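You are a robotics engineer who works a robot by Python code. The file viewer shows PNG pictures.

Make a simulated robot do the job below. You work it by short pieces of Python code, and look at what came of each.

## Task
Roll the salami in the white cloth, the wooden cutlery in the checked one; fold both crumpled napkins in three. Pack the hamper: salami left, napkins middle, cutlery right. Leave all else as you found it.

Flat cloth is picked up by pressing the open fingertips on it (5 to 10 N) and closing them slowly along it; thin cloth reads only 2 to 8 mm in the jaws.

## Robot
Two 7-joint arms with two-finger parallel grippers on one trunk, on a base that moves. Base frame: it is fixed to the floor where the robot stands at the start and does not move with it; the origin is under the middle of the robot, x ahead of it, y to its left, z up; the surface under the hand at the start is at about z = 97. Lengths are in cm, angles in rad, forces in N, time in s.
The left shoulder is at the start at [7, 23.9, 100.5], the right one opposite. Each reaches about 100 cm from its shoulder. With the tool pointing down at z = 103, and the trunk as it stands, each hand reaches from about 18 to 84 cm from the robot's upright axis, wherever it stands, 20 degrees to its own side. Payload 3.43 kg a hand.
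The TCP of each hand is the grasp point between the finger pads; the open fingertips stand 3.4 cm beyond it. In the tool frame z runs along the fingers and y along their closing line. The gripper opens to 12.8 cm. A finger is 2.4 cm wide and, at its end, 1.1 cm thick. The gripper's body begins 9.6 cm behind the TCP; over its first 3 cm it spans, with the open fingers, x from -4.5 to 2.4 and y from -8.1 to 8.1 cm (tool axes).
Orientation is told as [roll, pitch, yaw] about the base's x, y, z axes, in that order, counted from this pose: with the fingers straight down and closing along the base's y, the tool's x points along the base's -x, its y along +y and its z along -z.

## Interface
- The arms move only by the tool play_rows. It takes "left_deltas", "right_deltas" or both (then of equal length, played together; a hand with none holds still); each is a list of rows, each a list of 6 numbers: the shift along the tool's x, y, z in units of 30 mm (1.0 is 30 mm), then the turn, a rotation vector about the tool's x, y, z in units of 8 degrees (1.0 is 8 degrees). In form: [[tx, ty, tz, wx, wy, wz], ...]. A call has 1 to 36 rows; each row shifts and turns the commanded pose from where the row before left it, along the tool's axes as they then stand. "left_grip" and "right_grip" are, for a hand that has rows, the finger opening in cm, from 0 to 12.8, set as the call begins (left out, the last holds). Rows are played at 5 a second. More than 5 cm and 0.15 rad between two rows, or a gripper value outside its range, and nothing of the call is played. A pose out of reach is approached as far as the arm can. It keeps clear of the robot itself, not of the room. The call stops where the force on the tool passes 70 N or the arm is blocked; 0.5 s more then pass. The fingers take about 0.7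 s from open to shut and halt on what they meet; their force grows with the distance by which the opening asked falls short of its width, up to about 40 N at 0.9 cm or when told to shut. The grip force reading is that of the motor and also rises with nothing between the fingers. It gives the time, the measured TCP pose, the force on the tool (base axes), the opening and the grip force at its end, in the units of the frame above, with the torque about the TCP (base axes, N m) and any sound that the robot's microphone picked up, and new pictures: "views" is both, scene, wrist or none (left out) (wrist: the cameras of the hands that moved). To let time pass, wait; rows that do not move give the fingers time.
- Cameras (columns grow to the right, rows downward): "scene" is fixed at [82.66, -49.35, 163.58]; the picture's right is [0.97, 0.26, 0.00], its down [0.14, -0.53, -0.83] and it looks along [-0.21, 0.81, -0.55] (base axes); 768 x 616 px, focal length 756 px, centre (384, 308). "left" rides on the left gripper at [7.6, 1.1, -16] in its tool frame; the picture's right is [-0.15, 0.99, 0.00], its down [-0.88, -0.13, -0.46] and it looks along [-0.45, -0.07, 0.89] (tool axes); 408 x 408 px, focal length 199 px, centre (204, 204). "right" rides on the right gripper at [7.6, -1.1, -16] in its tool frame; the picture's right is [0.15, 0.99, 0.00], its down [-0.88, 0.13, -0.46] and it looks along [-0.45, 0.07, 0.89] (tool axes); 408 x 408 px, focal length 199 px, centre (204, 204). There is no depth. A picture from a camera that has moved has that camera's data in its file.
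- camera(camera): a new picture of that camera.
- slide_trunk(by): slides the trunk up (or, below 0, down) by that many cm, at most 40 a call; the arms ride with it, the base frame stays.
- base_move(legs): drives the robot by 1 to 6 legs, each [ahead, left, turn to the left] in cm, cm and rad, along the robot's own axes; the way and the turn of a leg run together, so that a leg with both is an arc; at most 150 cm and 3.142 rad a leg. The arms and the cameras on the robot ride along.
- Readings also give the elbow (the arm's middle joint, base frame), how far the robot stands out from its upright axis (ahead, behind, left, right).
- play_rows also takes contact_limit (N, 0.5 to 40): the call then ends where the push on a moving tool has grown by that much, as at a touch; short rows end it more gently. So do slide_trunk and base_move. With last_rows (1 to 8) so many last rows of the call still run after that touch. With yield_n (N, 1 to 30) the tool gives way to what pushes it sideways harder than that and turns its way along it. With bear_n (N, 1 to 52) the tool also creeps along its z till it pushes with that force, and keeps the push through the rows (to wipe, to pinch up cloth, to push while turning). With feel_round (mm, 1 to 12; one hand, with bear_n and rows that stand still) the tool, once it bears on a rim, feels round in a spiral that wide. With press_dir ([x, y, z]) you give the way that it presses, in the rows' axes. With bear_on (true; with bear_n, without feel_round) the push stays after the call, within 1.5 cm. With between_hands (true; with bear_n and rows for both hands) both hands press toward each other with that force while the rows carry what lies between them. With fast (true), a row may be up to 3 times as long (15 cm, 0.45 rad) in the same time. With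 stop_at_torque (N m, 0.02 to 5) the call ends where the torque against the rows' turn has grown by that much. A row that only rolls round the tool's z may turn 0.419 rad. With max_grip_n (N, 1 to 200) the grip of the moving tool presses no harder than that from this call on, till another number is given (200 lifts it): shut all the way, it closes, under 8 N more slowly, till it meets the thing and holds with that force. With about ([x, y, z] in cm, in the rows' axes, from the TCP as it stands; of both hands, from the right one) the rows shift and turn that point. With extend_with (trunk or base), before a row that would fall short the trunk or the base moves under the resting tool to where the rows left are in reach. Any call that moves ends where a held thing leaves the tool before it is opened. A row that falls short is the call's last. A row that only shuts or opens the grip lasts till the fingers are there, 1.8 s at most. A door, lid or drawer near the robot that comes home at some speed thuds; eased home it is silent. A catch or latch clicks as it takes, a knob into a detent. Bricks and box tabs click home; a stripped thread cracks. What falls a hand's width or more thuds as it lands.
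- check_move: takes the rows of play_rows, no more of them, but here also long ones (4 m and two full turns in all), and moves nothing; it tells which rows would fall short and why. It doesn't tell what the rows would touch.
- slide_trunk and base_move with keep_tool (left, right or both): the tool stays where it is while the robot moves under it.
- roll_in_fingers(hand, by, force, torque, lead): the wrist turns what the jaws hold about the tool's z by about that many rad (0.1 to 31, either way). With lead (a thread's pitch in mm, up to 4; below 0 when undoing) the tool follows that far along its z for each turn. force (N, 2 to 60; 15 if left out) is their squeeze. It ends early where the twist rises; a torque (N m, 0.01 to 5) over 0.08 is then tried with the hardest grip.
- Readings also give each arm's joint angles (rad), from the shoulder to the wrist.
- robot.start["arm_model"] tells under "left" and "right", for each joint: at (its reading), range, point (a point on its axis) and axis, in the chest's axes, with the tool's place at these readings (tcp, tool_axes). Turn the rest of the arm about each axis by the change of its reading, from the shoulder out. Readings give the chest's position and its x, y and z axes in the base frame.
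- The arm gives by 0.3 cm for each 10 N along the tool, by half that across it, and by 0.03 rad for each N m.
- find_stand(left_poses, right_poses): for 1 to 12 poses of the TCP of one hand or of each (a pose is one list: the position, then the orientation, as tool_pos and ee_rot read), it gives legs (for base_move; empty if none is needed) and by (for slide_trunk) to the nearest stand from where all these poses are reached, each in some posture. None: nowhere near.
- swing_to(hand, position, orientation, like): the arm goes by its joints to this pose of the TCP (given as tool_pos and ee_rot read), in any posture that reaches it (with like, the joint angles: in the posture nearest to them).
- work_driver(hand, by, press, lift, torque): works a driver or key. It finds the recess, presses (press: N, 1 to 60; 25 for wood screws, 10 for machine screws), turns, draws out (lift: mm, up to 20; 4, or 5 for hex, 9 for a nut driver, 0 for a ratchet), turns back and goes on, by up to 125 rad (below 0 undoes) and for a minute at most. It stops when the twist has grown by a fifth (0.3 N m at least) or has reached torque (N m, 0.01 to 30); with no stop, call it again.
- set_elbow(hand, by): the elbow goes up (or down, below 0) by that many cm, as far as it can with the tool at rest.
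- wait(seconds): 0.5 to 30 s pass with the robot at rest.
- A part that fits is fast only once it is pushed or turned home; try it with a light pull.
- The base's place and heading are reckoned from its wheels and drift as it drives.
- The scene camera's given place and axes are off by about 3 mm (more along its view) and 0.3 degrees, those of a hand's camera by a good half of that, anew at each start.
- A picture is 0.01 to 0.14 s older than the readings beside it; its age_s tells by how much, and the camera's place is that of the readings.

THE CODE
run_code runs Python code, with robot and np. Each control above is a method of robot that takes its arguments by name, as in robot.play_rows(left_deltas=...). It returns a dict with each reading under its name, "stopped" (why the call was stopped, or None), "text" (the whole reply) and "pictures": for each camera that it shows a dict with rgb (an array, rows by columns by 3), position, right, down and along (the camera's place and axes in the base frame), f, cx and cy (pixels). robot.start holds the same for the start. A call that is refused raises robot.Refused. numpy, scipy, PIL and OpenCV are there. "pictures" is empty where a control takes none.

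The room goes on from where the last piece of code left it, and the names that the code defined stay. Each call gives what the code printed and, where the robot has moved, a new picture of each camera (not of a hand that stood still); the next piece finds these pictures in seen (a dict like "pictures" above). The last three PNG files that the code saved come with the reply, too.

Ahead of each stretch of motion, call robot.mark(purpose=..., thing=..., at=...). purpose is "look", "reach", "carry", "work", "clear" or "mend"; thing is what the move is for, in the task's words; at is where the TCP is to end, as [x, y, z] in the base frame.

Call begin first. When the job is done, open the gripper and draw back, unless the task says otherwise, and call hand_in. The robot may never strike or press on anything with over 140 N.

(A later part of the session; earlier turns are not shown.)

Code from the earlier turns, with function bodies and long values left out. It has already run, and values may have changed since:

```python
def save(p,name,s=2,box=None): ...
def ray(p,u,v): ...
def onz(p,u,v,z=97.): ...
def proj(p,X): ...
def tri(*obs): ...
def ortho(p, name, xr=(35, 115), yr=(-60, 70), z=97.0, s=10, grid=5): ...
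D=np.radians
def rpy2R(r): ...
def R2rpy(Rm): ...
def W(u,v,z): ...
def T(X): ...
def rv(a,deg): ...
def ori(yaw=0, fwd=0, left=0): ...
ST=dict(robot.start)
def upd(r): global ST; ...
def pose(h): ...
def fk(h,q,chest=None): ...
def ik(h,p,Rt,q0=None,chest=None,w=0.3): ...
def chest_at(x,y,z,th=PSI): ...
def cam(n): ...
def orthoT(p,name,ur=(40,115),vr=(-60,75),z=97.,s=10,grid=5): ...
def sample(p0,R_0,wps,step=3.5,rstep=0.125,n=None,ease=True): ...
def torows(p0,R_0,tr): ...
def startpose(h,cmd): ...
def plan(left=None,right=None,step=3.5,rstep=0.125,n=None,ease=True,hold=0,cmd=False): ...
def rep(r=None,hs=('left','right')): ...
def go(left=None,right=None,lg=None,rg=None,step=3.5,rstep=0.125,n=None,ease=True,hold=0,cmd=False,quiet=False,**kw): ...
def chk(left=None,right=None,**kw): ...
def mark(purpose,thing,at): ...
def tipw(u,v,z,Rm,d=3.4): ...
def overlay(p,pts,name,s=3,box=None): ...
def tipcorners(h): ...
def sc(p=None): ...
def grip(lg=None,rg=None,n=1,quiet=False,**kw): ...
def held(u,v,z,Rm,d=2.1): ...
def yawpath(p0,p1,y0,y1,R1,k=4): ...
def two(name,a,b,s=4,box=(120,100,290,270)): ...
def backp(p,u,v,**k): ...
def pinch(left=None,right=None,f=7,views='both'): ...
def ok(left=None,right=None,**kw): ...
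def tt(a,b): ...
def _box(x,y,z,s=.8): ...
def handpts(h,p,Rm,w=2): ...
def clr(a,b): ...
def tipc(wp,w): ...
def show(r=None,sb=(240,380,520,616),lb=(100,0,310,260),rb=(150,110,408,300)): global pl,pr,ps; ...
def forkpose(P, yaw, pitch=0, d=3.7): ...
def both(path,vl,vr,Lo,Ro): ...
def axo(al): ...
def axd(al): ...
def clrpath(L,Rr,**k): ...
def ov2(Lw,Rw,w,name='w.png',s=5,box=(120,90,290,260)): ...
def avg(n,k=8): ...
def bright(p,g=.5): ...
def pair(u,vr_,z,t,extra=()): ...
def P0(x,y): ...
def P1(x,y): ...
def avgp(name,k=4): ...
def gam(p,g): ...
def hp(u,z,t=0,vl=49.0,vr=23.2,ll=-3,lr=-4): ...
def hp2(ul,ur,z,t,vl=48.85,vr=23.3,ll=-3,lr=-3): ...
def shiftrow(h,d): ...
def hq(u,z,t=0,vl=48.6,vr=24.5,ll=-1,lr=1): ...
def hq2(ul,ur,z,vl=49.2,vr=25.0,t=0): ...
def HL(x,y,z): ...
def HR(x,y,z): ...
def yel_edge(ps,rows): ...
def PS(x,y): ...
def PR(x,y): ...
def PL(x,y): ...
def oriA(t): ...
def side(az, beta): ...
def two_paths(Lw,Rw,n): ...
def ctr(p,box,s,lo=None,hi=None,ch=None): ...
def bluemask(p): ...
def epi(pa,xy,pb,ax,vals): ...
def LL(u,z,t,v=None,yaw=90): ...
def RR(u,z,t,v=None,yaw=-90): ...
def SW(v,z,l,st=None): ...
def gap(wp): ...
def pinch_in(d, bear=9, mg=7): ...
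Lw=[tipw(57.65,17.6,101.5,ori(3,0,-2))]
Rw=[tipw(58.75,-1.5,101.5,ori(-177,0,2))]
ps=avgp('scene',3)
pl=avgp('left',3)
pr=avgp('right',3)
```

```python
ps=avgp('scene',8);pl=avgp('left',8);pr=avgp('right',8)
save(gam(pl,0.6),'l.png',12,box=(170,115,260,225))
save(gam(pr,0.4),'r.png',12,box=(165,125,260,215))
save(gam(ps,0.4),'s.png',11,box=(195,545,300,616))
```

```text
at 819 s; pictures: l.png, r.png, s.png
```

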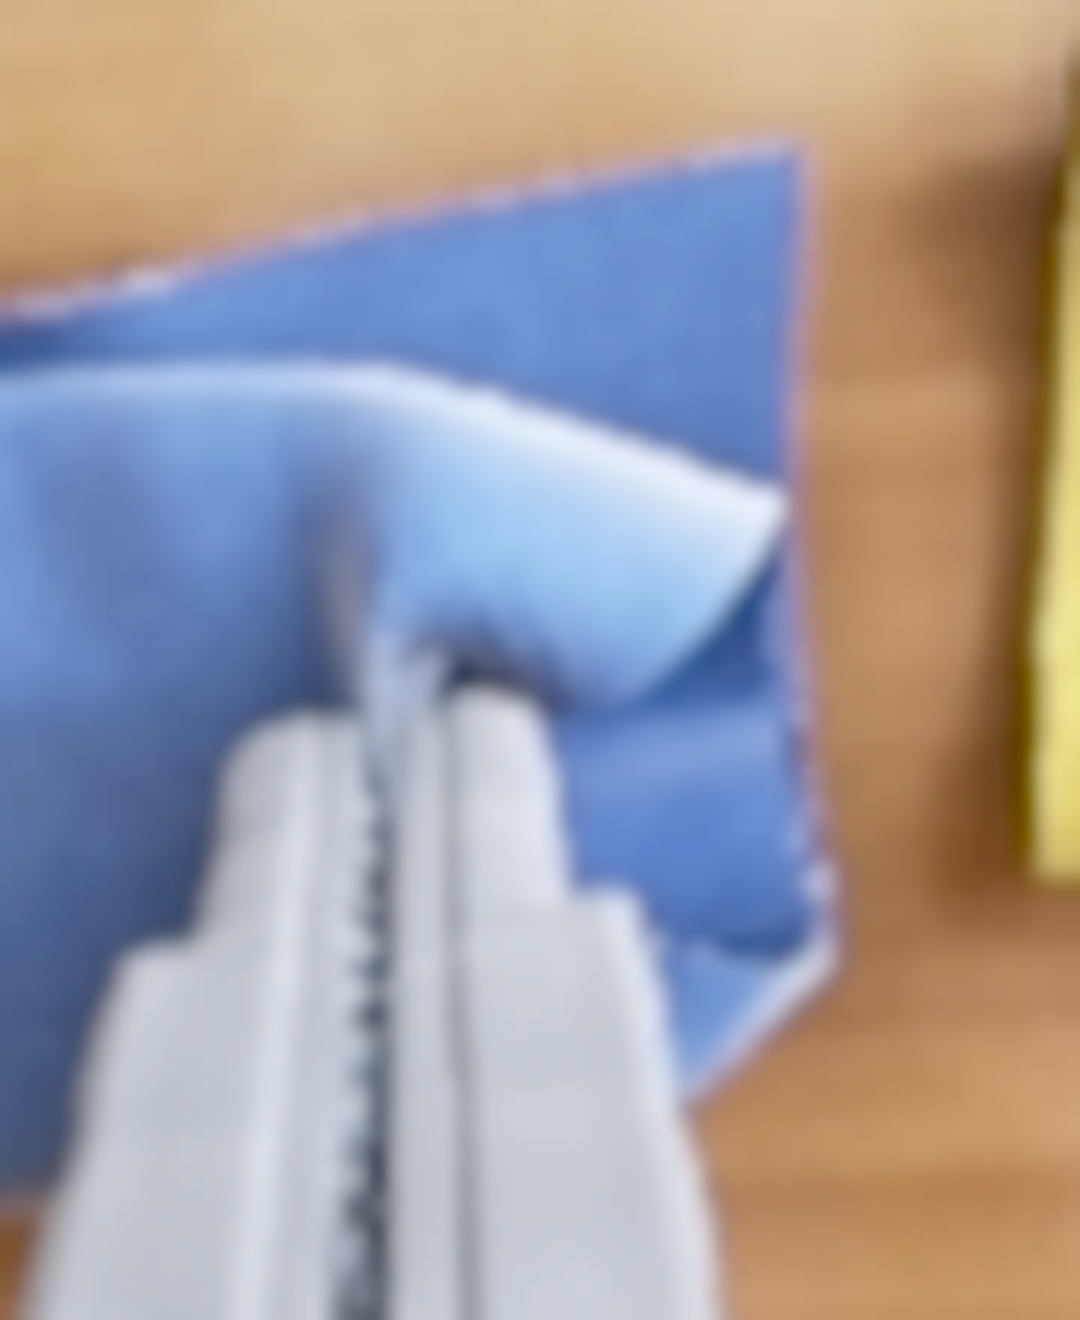

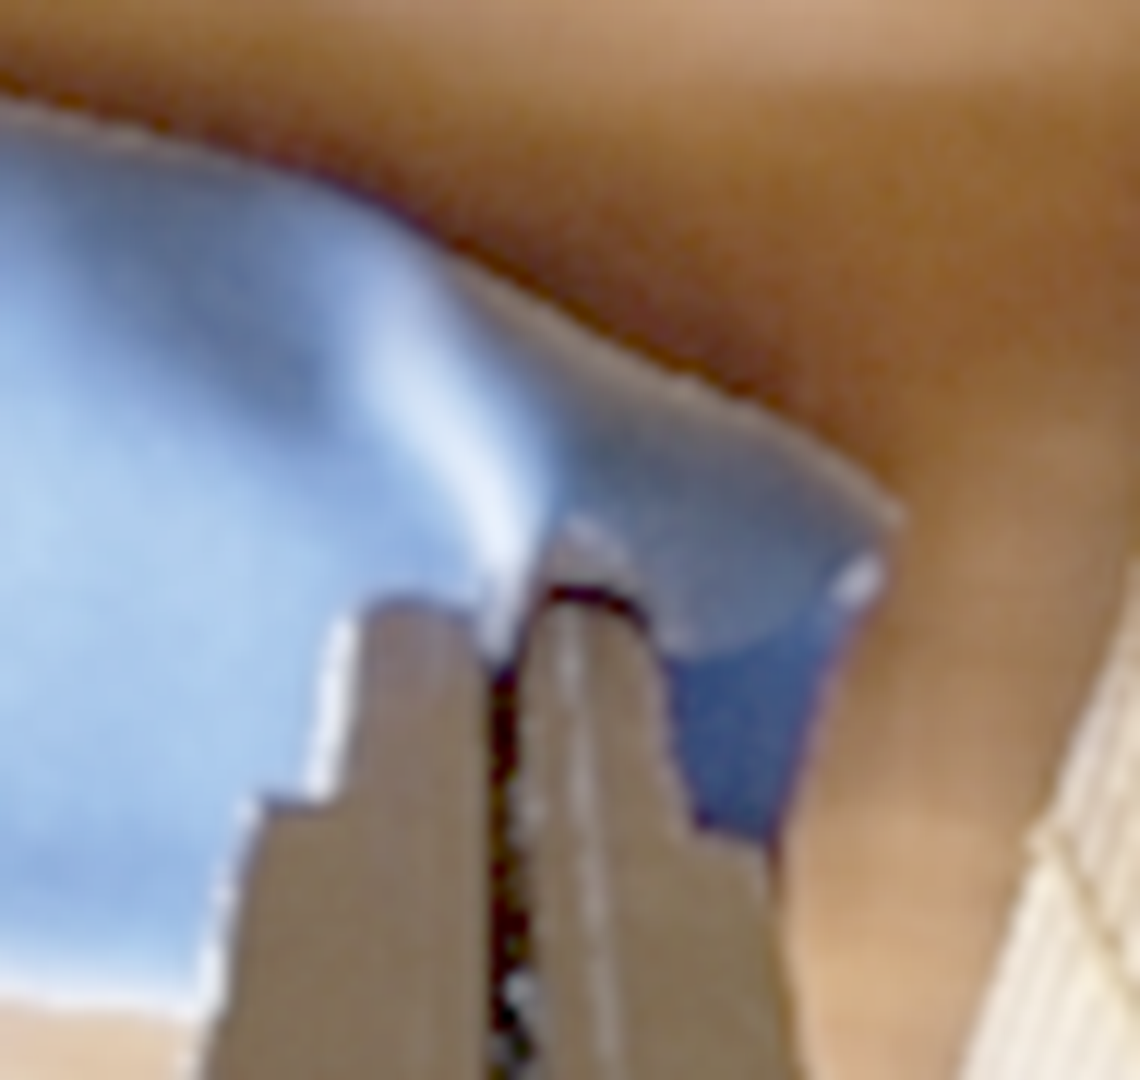

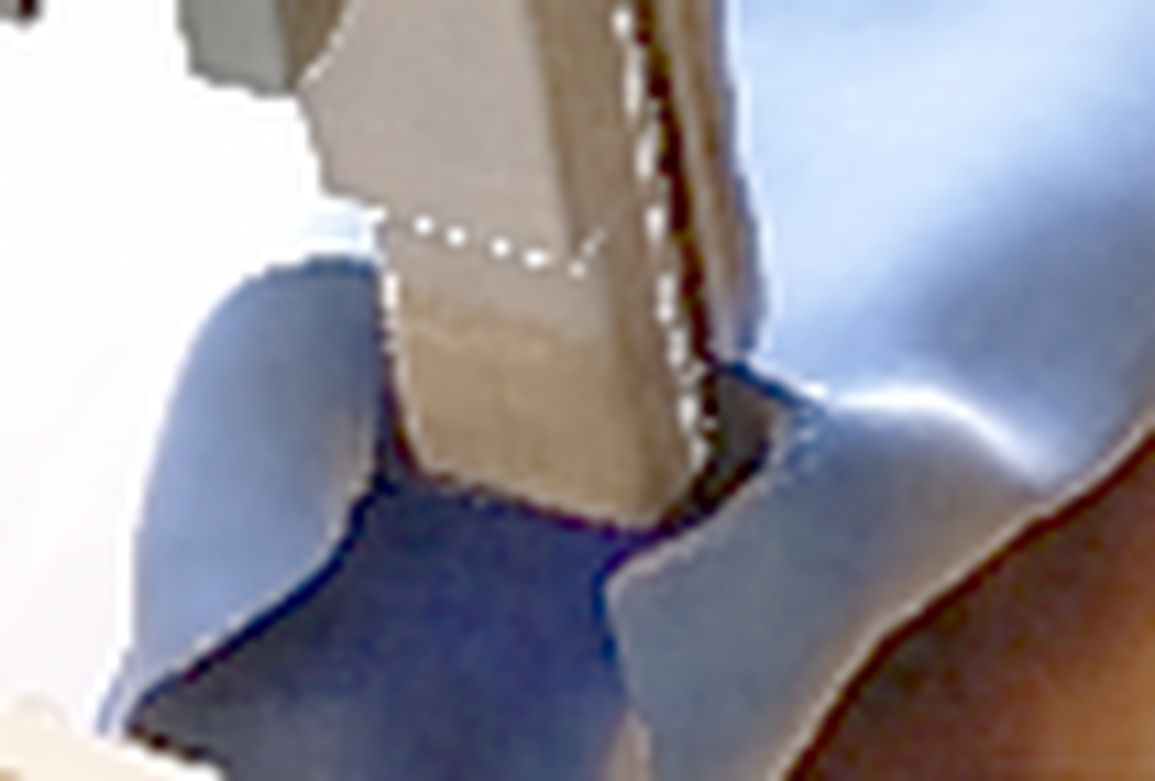

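```python
Lw=[tipw(57.6,17.7,98.3,ori(3)),tipw(57.6,17.7,97.35,ori(3))+(1.2,)];Rw=[tipw(58.75,-1.6,98.3,ori(-177)),tipw(58.75,-1.6,97.35,ori(-177))+(1.2,)]
mark('mend','blue napkin',Lw[-1][0])
go(Lw,Rw,quiet=True)
grip(0,0,n=3,bear_n=4)
d=np.array((np.sin(D(3)),-np.cos(D(3)),0));wts=[.5,.5,.5,0,0]
r=upd(robot.play_rows(left_deltas=[shiftrow('left',-d*w) for w in wts],right_deltas=[shiftrow('right',d*w) for w in wts],left_grip=3.2,right_grip=3.2,bear_n=4));rep(r)
pl=avgp('left',3);pr=avgp('right',3);ps=avgp('scene',3)
two('lr.png',gam(pl,0.7),gam(pr,0.6),s=3,box=(0,80,300,270))
save(gam(ps,0.6),'s.png',4,box=(150,380,420,616))
```

```text
left tcp [ 57.63  17.71 100.64] tip [57.62 17.7  97.24] z [-0. -0. -1.] F [-0.79  0.83  3.9 ] w 0.2 gf 21.0 q [ 1.95  0.49 -1.81  2.07 -1.31  1.36 -1.58] elb [56.8, 45.2, 130.5]
right tcp [ 58.68  -1.57 100.68] tip [58.69 -1.55 97.28] z [ 0.    0.01 -1.  ] F [0.08 0.21 2.  ] w 0.2 gf 20.4 q [ 2.16  0.47 -2.1   2.07 -1.19  1.14  1.31] elb [45.4, -36.3, 137.4]
  > left_mean force: [-0.53, 0.14, 1.56]
  > right_mean force: [0.14, 0.11, 1.46]
  > left joints allow a turn about the tool's z of: [1.396, -5.061]
  > right joints allow a turn about the tool's z of: [1.92, -4.363]
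left tcp [ 57.58  19.17 100.67] tip [57.58 19.16 97.27] z [ 0. -0. -1.] F [-0.69 -2.18  3.3 ] w 3.18 gf 0.1 q [ 1.95  0.53 -1.81  2.09 -1.31  1.37 -1.59] elb [56.4, 46.7, 130.2]
right tcp [ 58.82  -3.03 100.69] tip [58.83 -3.01 97.29] z [ 0.    0.01 -1.  ] F [-0.49  1.86  3.8 ] w 3.18 gf 0.0 q [ 2.16  0.51 -2.11  2.07 -1.2   1.15  1.29] elb [44.8, -37.6, 137.0]
  > left_mean force: [-0.62, -2.44, 4.4]
  > right_mean force: [-0.5, 1.91, 3.96]
  > left joints allow a turn about the tool's z of: [1.396, -5.061]
  > right joints allow a turn about the tool's z of: [1.92, -4.363]
at 822 s; pictures: scene, right, left, lr.png, s.png
```

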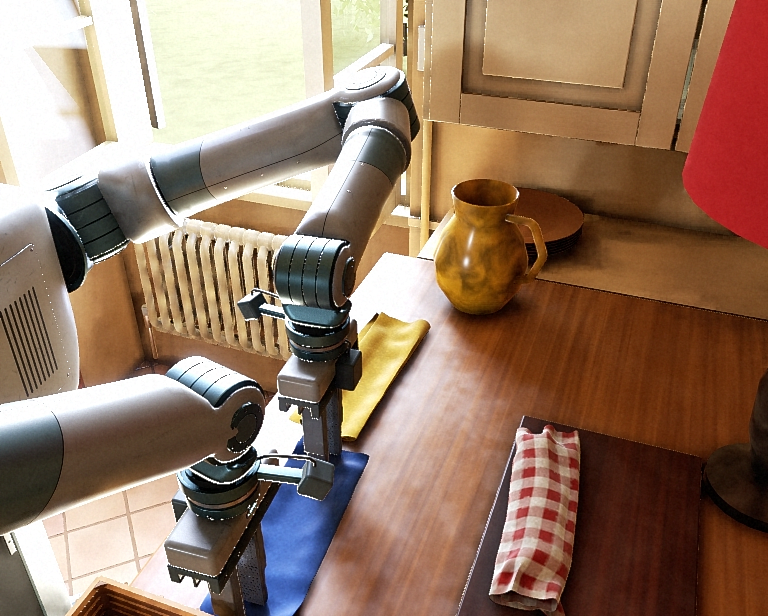

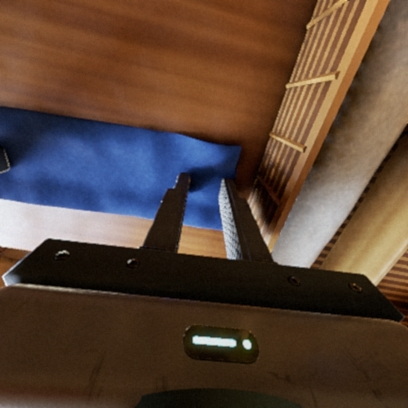

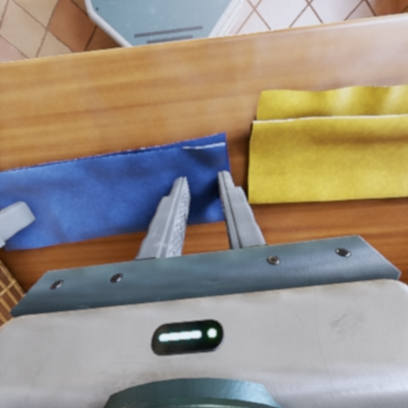

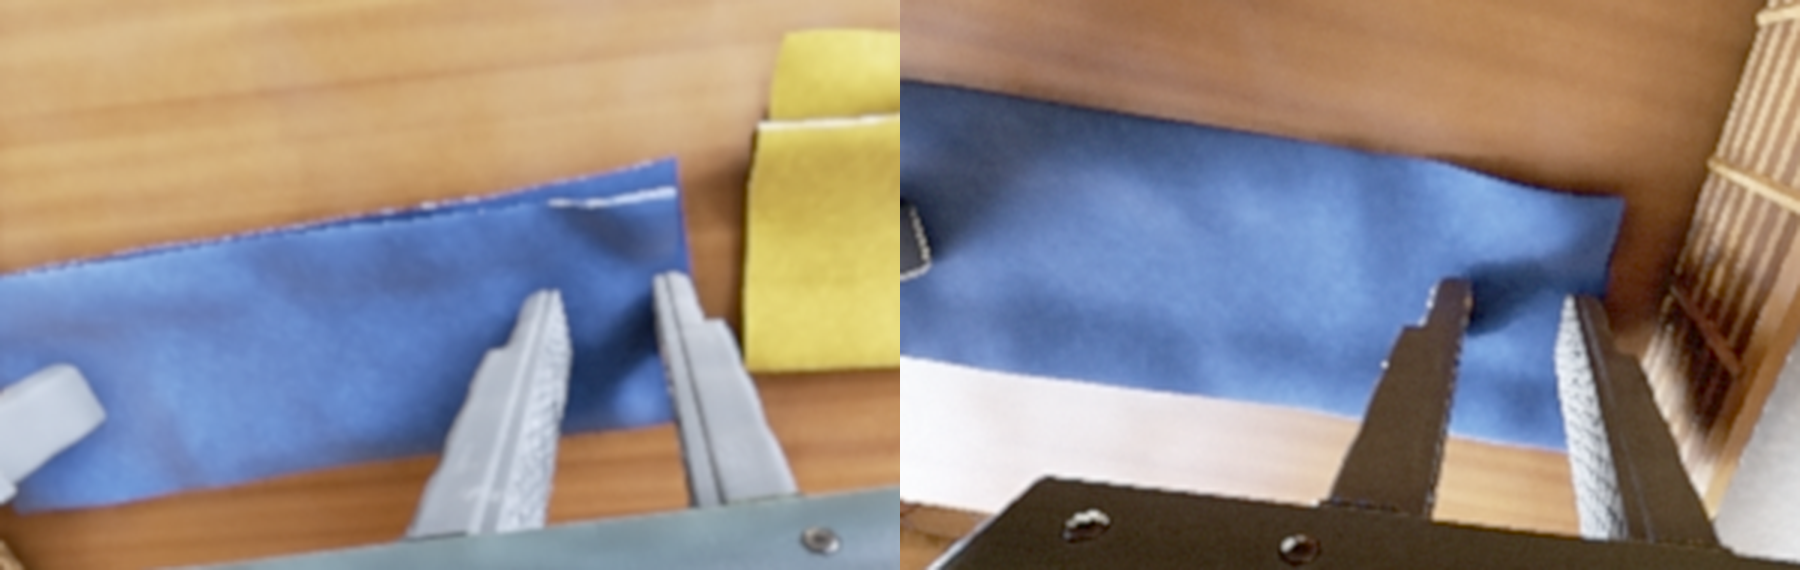

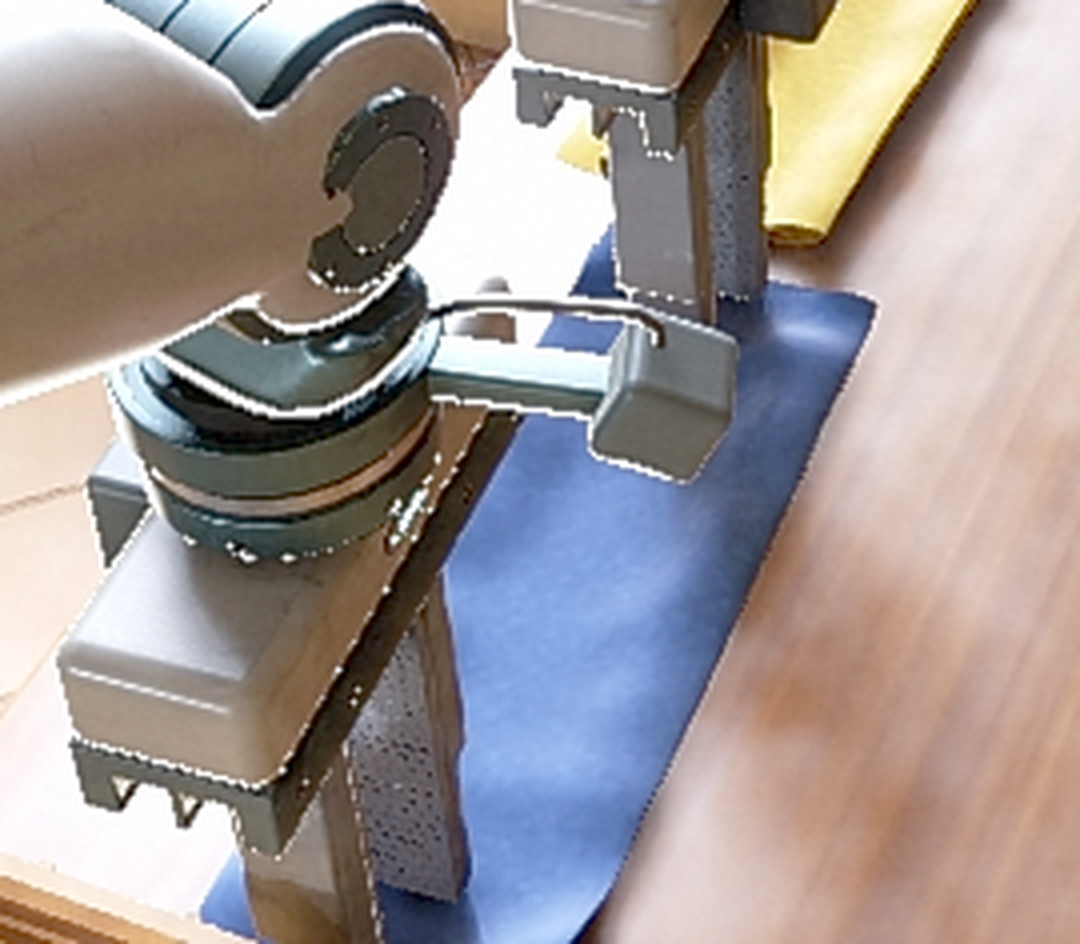

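```python
Lw=[tipw(57.5,19.2,100,ori(8)),tipw(56,20.3,102.5,ori(50)),tipw(54.9,20.2,101,ori(91))]
Rw=[tipw(58.7,-3.0,100,ori(-172)),tipw(57,-3.7,102.5,ori(-130)),tipw(55.5,-4.1,101,ori(-89))]
print([round(clr(a,b),1) for a,b in zip(sample(*pose('left'),Lw,n=14),sample(*pose('right'),Rw,n=14))])
if ok(Lw,Rw):
    mark('reach','blue napkin',tipw(54.9,20.2,97.3,ori(91))[0])
    go(Lw,Rw,lg=3.0,rg=3.0,rstep=0.135)
    pl=avgp('left',4);pr=avgp('right',4);ps=avgp('scene',3)
    orthoT(gam(pl,0.7),'ol.png',(48,66),(8,28),97.6,45,1)
    orthoT(gam(pr,0.7),'or.png',(48,66),(-10,10),97.6,45,1)
    save(gam(ps,0.6),'s.png',4,box=(150,380,420,616))
```

```text
[np.float64(6.0), np.float64(5.8), np.float64(5.7), np.float64(6.7), np.float64(8.3), np.float64(7.2), np.float64(6.6), np.float64(6.9), np.float64(7.0), np.float64(4.5), np.float64(2.8), np.float64(3.0), np.float64(3.3), np.float64(3.3)]
rows 14 t 825.6
left tcp [ 54.89  20.24 104.33] tip [ 54.89  20.25 100.93] z [-0.  0. -1.] F [-0.46 -0.45  0.1 ] w 2.88 gf 0.0 q [ 2.17  0.52 -1.97  2.15 -1.16  1.25 -0.1 ] elb [52.7, 47.0, 137.7]
right tcp [ 55.47  -4.09 104.34] tip [ 55.46  -4.11 100.94] z [-0. -0. -1.] F [-0.72  0.13  1.6 ] w 2.89 gf 0.1 q [ 2.08  0.61 -1.86  2.15 -1.21  1.37 -0.14] elb [44.0, -41.1, 134.0]
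  > left joints allow a turn about the tool's z of: [2.967, -3.491]
  > right joints allow a turn about the tool's z of: [3.491, -2.967]
at 826 s; pictures: scene, right, left, ol.png, or.png, s.png
```

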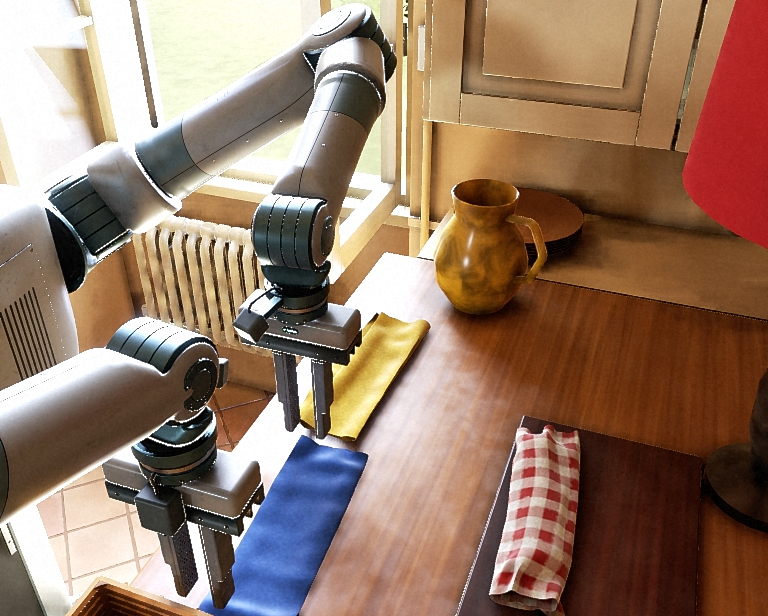

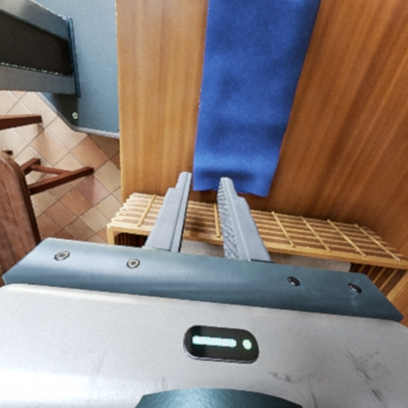

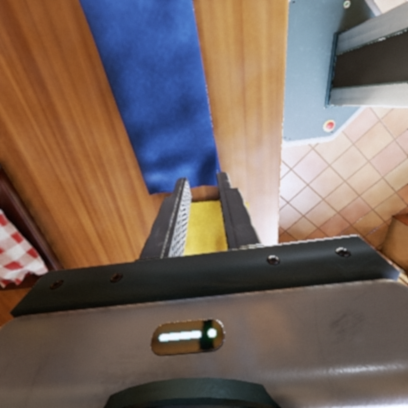

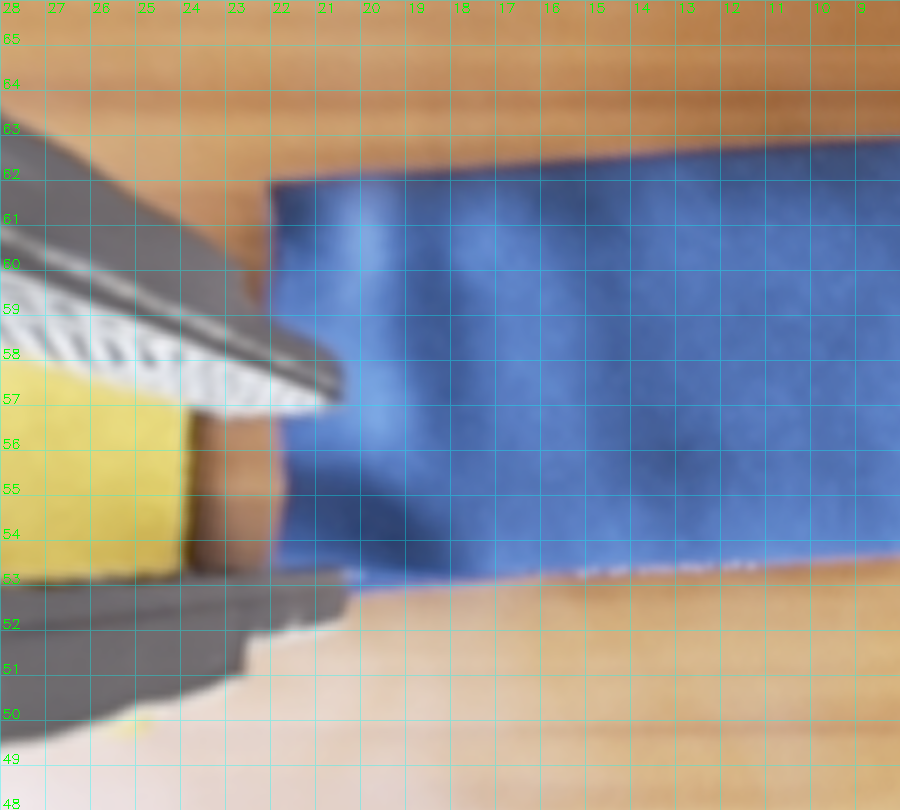

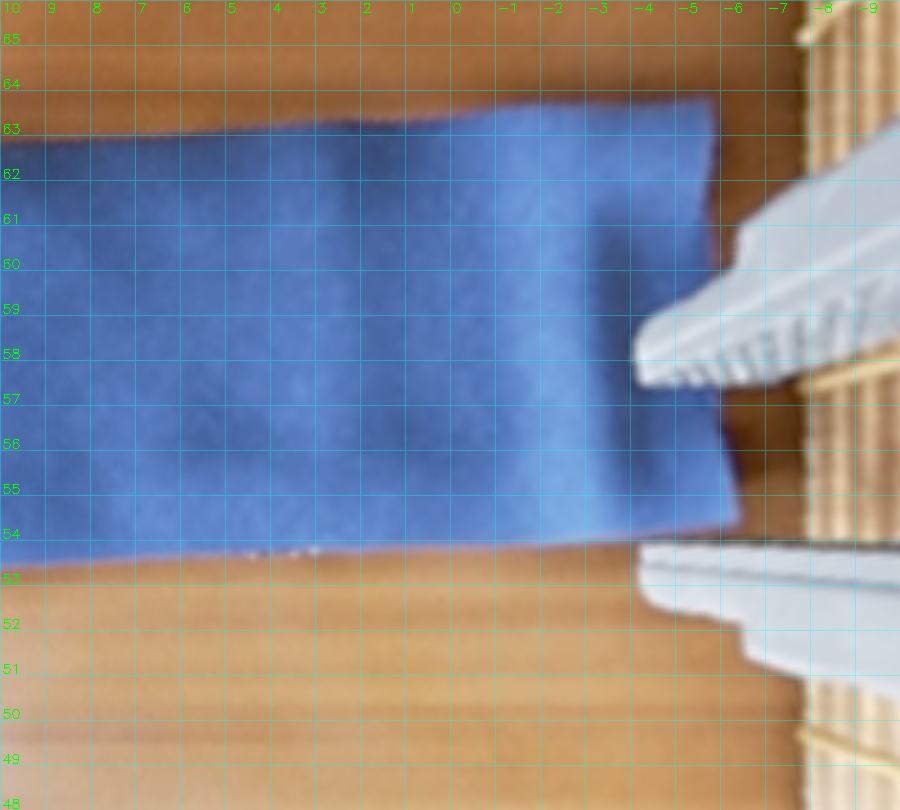

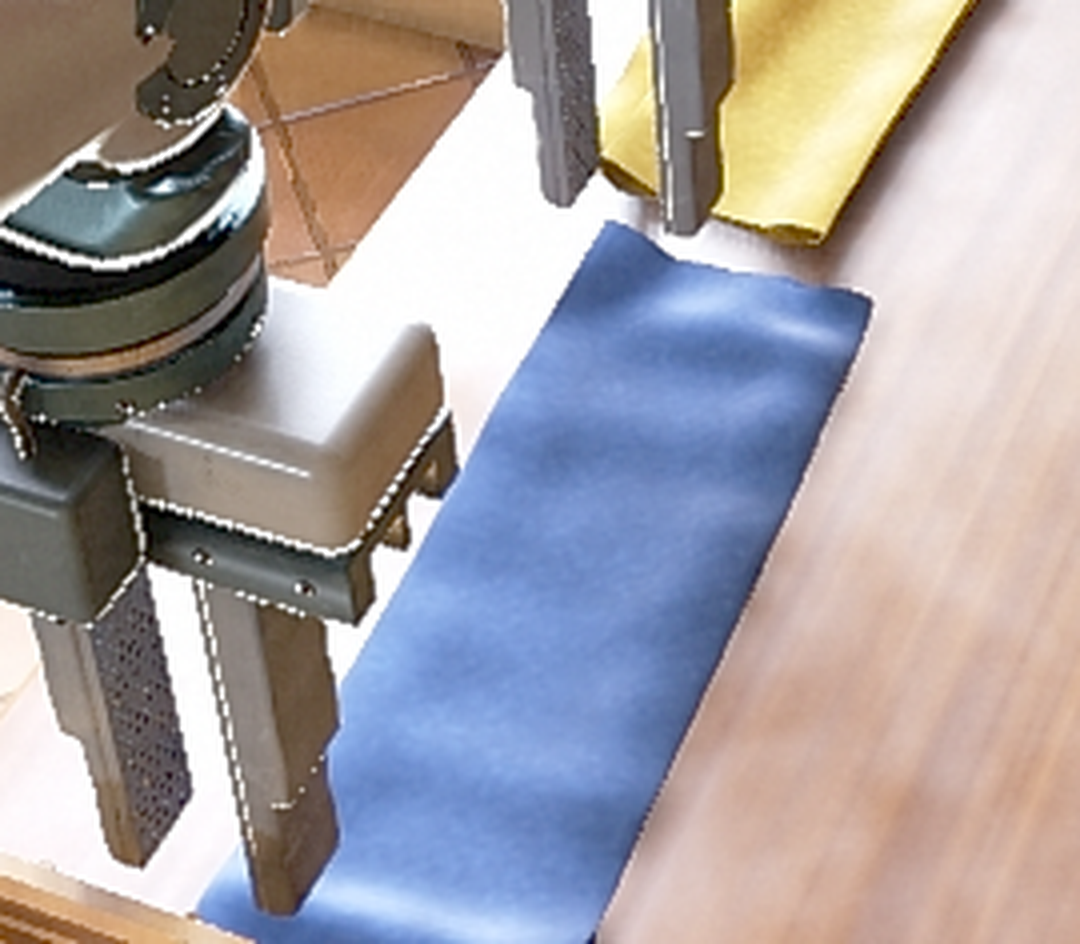

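```python
Lw=[tipw(54.2,20.2,99.3,ori(92)),tipw(54.2,20.2,97.3,ori(92))+(1.5,)];Rw=[tipw(55.35,-4.1,99.3,ori(-88)),tipw(55.35,-4.1,97.3,ori(-88))+(1.5,)]
mark('reach','blue napkin',Lw[-1][0])
go(Lw,Rw,quiet=True)
r=grip(3.0,3.0,n=4,bear_n=6)
if min(ST['left_force'][2],ST['right_force'][2])>4:
    grip(0,0,n=7,max_grip_n=7,bear_n=6)
ps=avgp('scene',2);pl=avgp('left',2);pr=avgp('right',2)
two('lr.png',gam(pl,0.7),gam(pr,0.7),s=4,box=(110,30,310,230))
save(gam(ps,0.6),'s.png',4,box=(150,380,420,616))
```

```text
left tcp [ 54.18  20.19 100.64] tip [54.19 20.17 97.24] z [ 0. -0. -1.] F [-1.32  1.17  7.  ] w 2.87 gf 0.1 q [ 2.12  0.52 -2.    2.2  -1.25  1.19 -0.02] elb [53.9, 46.7, 135.8]
right tcp [ 55.34  -4.1  100.64] tip [55.36 -4.1  97.24] z [ 0.01 -0.   -1.  ] F [-0.93  0.21  5.3 ] w 2.89 gf 0.0 q [ 2.02  0.61 -1.89  2.19 -1.31  1.32 -0.12] elb [44.99, -41.2, 131.8]
  > left_mean force: [-0.96, 0.25, 3.59]
  > right_mean force: [-0.79, 0.17, 3.94]
  > left joints allow a turn about the tool's z of: [2.967, -3.316]
  > right joints allow a turn about the tool's z of: [3.491, -2.967]
left tcp [ 54.18  20.18 100.64] tip [54.19 20.17 97.24] z [ 0. -0. -1.] F [-0.33 -0.74  5.1 ] w 0.31 gf 4.5 q [ 2.12  0.51 -2.    2.2  -1.25  1.19 -0.01] elb [53.9, 46.6, 135.8]
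right tcp [ 55.42  -4.1  100.65] tip [55.42 -4.11 97.25] z [ 0. -0. -1.] F [-0.91  1.01  5.3 ] w 0.92 gf 9.1 q [ 2.02  0.61 -1.89  2.18 -1.3   1.33 -0.12] elb [45.1, -41.2, 131.7]
  > left_mean force: [-0.91, -0.39, 6.06]
  > right_mean force: [-0.29, 0.55, 5.9]
  > left joints allow a turn about the tool's z of: [2.967, -3.316]
  > right joints allow a turn about the tool's z of: [3.491, -2.967]
at 831 s; pictures: scene, right, left, lr.png, s.png
```

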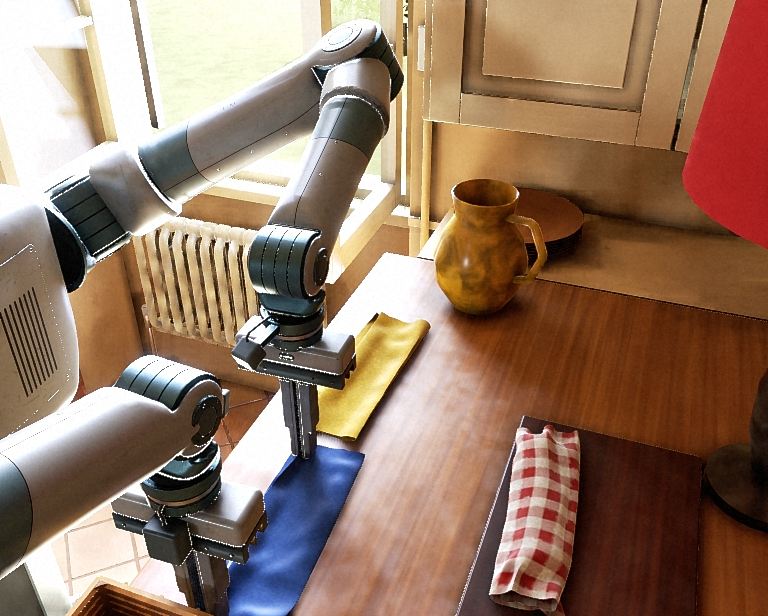

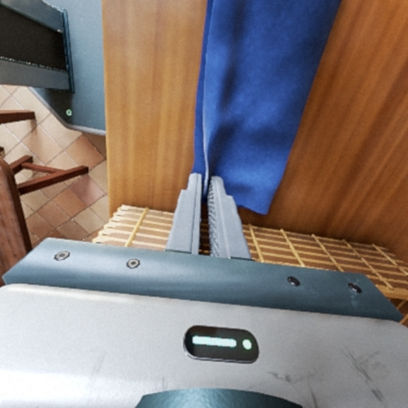

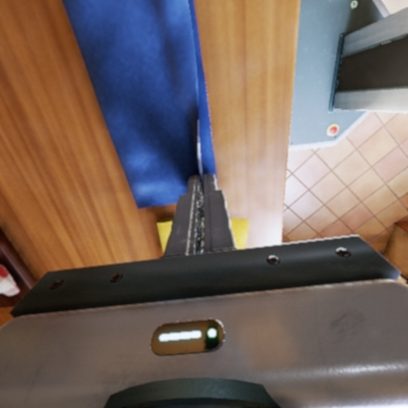

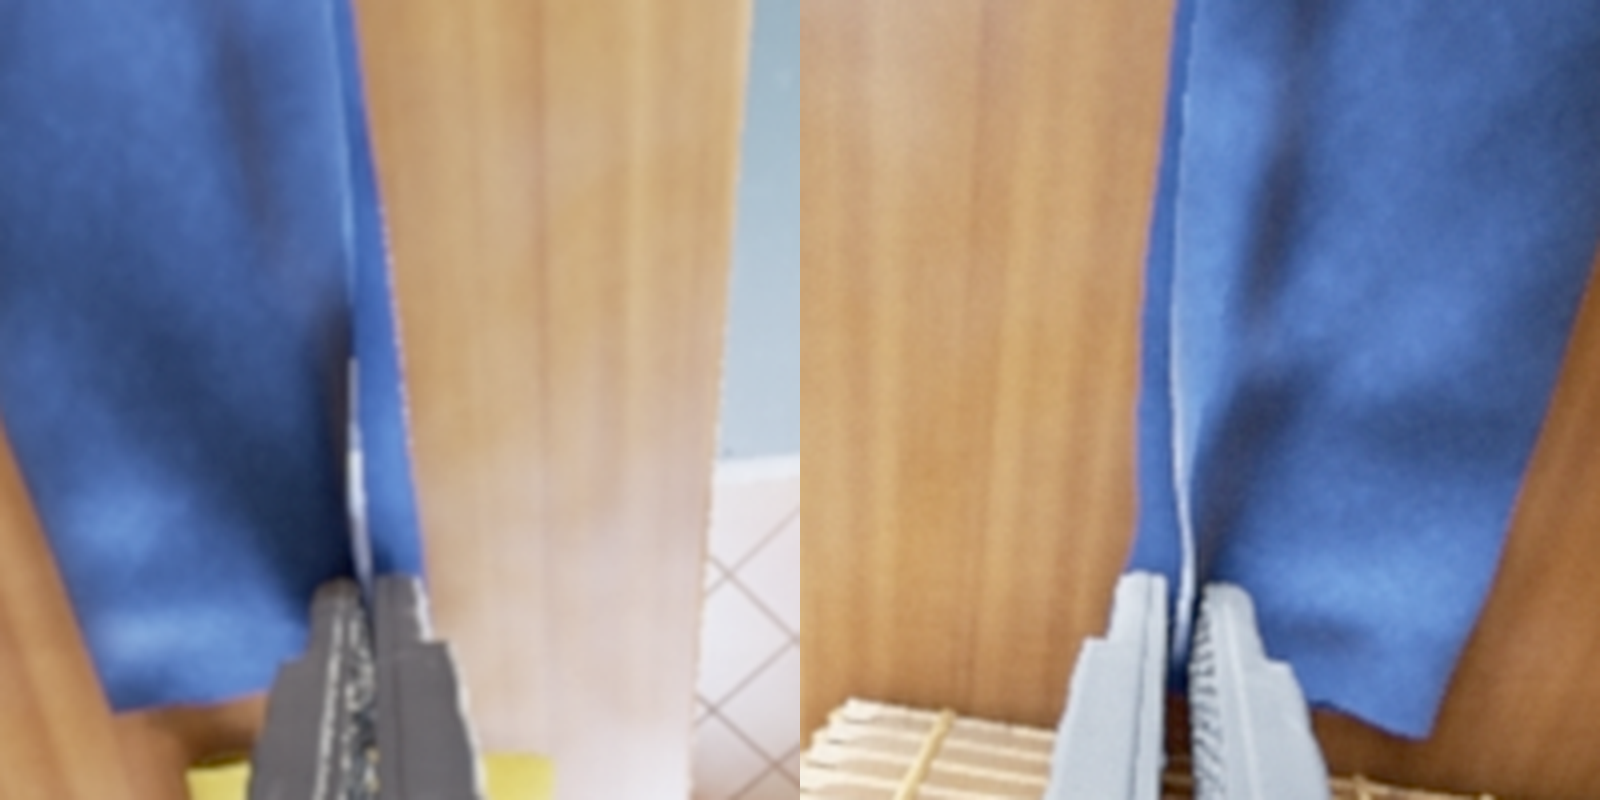

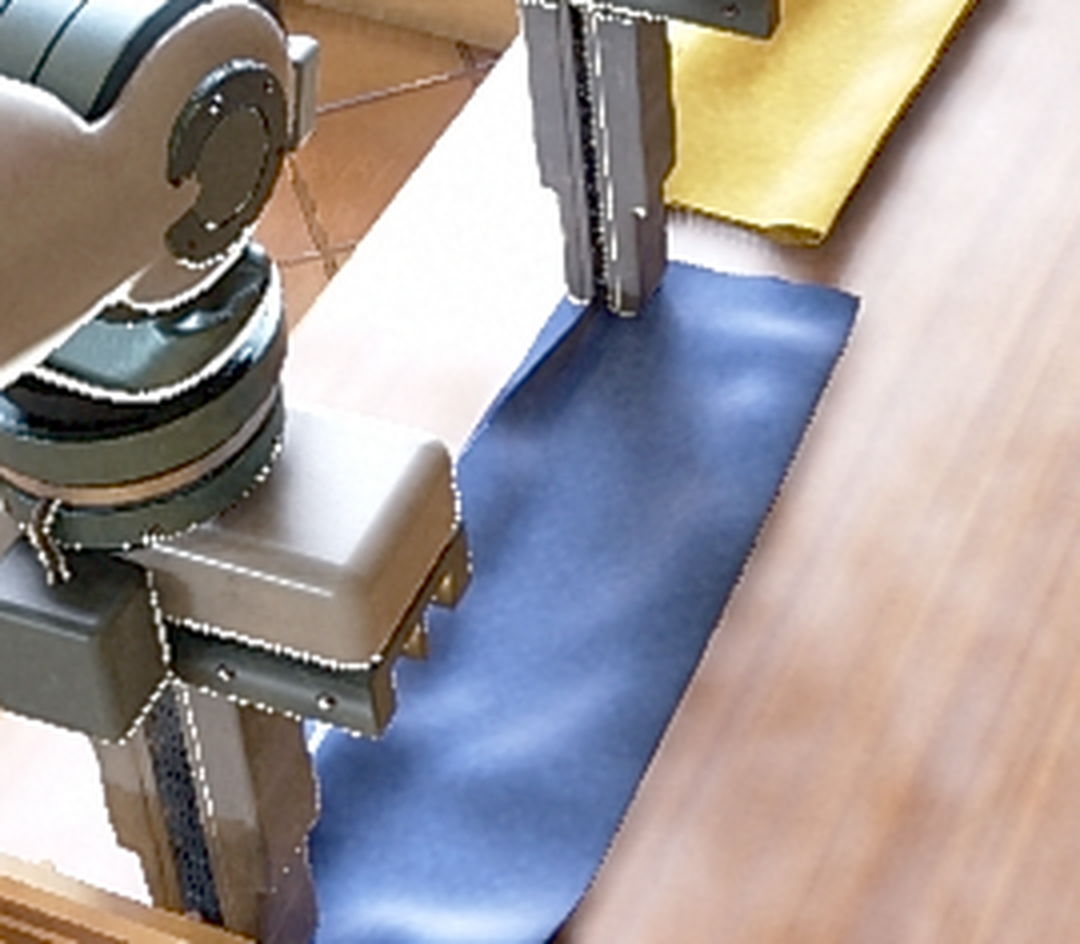

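```python
grip(0,0,n=5,max_grip_n=20)
pl=avgp('left',2);pr=avgp('right',2)
two('lr.png',gam(pl,0.7),gam(pr,0.7),s=4,box=(110,30,310,230))
```

```text
left tcp [ 54.19  20.17 100.63] tip [54.2  20.16 97.23] z [ 0.01 -0.   -1.  ] F [-1.73 -0.78  7.1 ] w 0.22 gf 20.9 q [ 2.12  0.52 -2.    2.2  -1.26  1.19 -0.01] elb [53.9, 46.6, 135.8]
right tcp [ 55.37  -4.08 100.64] tip [55.4  -4.09 97.24] z [ 0.01 -0.   -1.  ] F [1.47 0.35 7.8 ] w 0.78 gf 20.2 q [ 2.02  0.61 -1.89  2.19 -1.31  1.33 -0.12] elb [45.1, -41.2, 131.7]
  > left_mean force: [-1.29, -0.26, 6.51]
  > right_mean force: [0.84, 0.08, 6.84]
  > left joints allow a turn about the tool's z of: [2.967, -3.316]
  > right joints allow a turn about the tool's z of: [3.491, -2.967]
at 832 s; pictures: scene, lr.png
```

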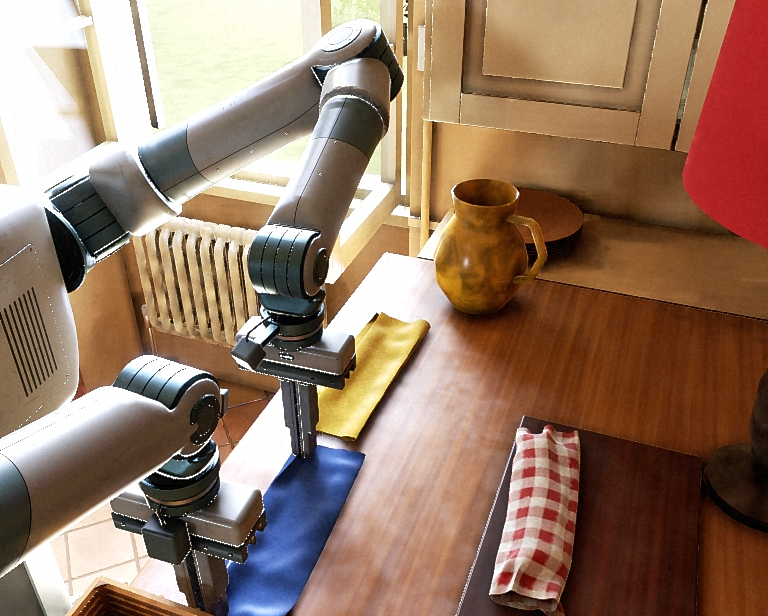

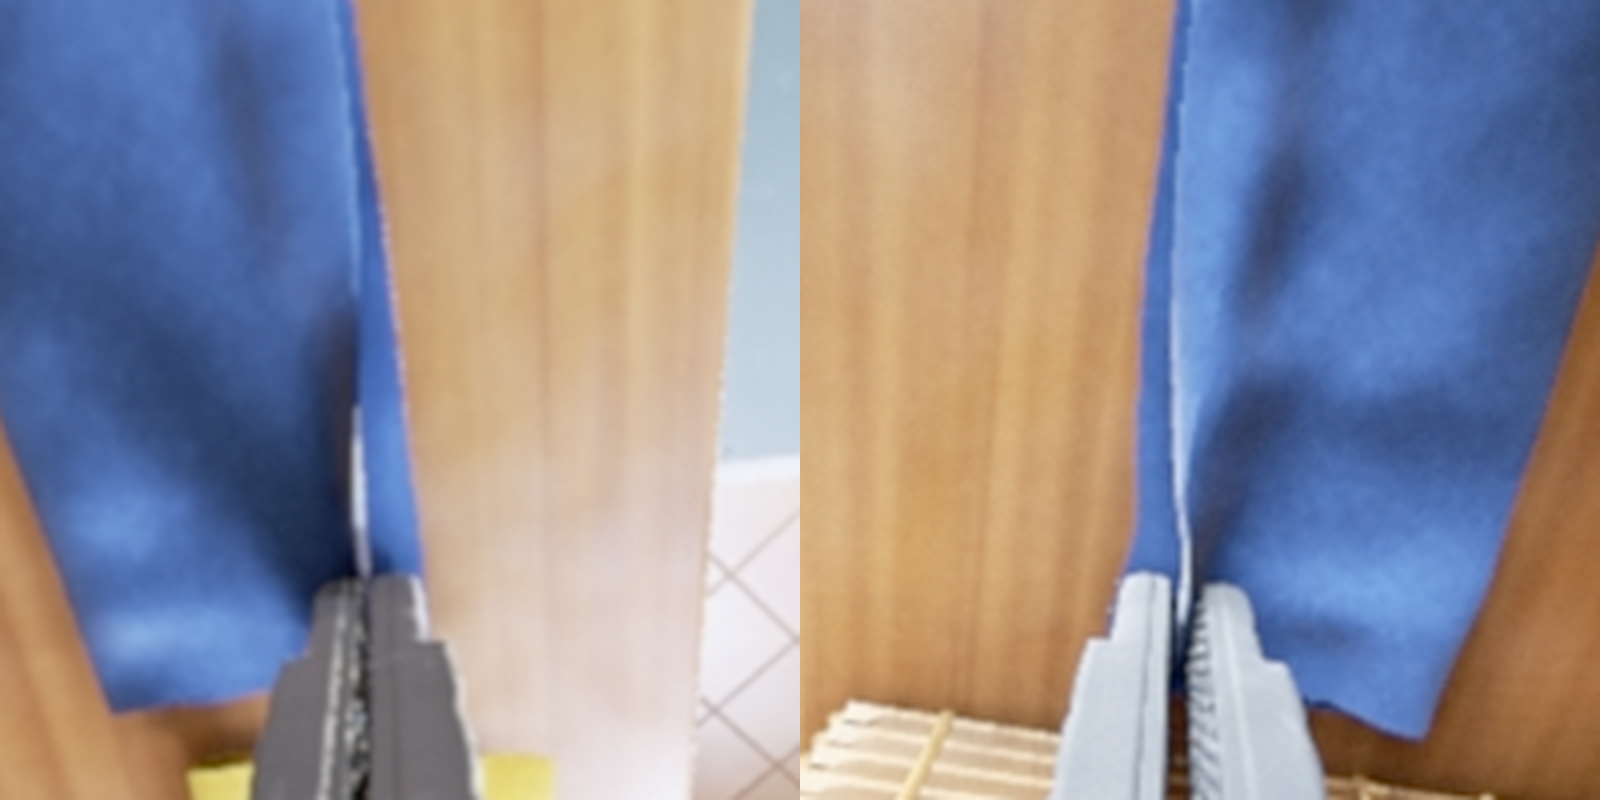

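```python
mark('carry','blue napkin',tipw(51,-31,99,ori(180))[0])
go([tipw(54.2,20.17,97.75,ori(92))],[tipw(55.4,-4.1,97.75,ori(-88))],lg=0,rg=0,n=2,hold=3)
pl=avgp('left',2);pr=avgp('right',2)
two('lr.png',gam(pl,0.7),gam(pr,0.7),s=4,box=(110,30,310,230))
```

```text
rows 5 t 833.1
left tcp [ 54.23  20.13 100.93] tip [54.21 20.13 97.53] z [-0.01 -0.   -1.  ] F [-0.66 -0.47 -0.1 ] w 0.22 gf 21.0 q [ 2.12  0.51 -2.    2.19 -1.24  1.2  -0.02] elb [53.9, 46.5, 135.9]
right tcp [ 55.36  -4.11 100.89] tip [55.33 -4.1  97.49] z [-0.01  0.   -1.  ] F [-0.47  1.66  1.2 ] w 0.34 gf 17.3 q [ 2.02  0.61 -1.88  2.18 -1.29  1.33 -0.13] elb [44.9, -41.4, 131.7]
  > left_mean force: [-0.66, -0.67, 0.04]
  > right_mean force: [-0.39, 1.84, 1.0]
  > left joints allow a turn about the tool's z of: [2.967, -3.316]
  > right joints allow a turn about the tool's z of: [3.491, -2.967]
at 833 s; pictures: scene, right, left, lr.png
```

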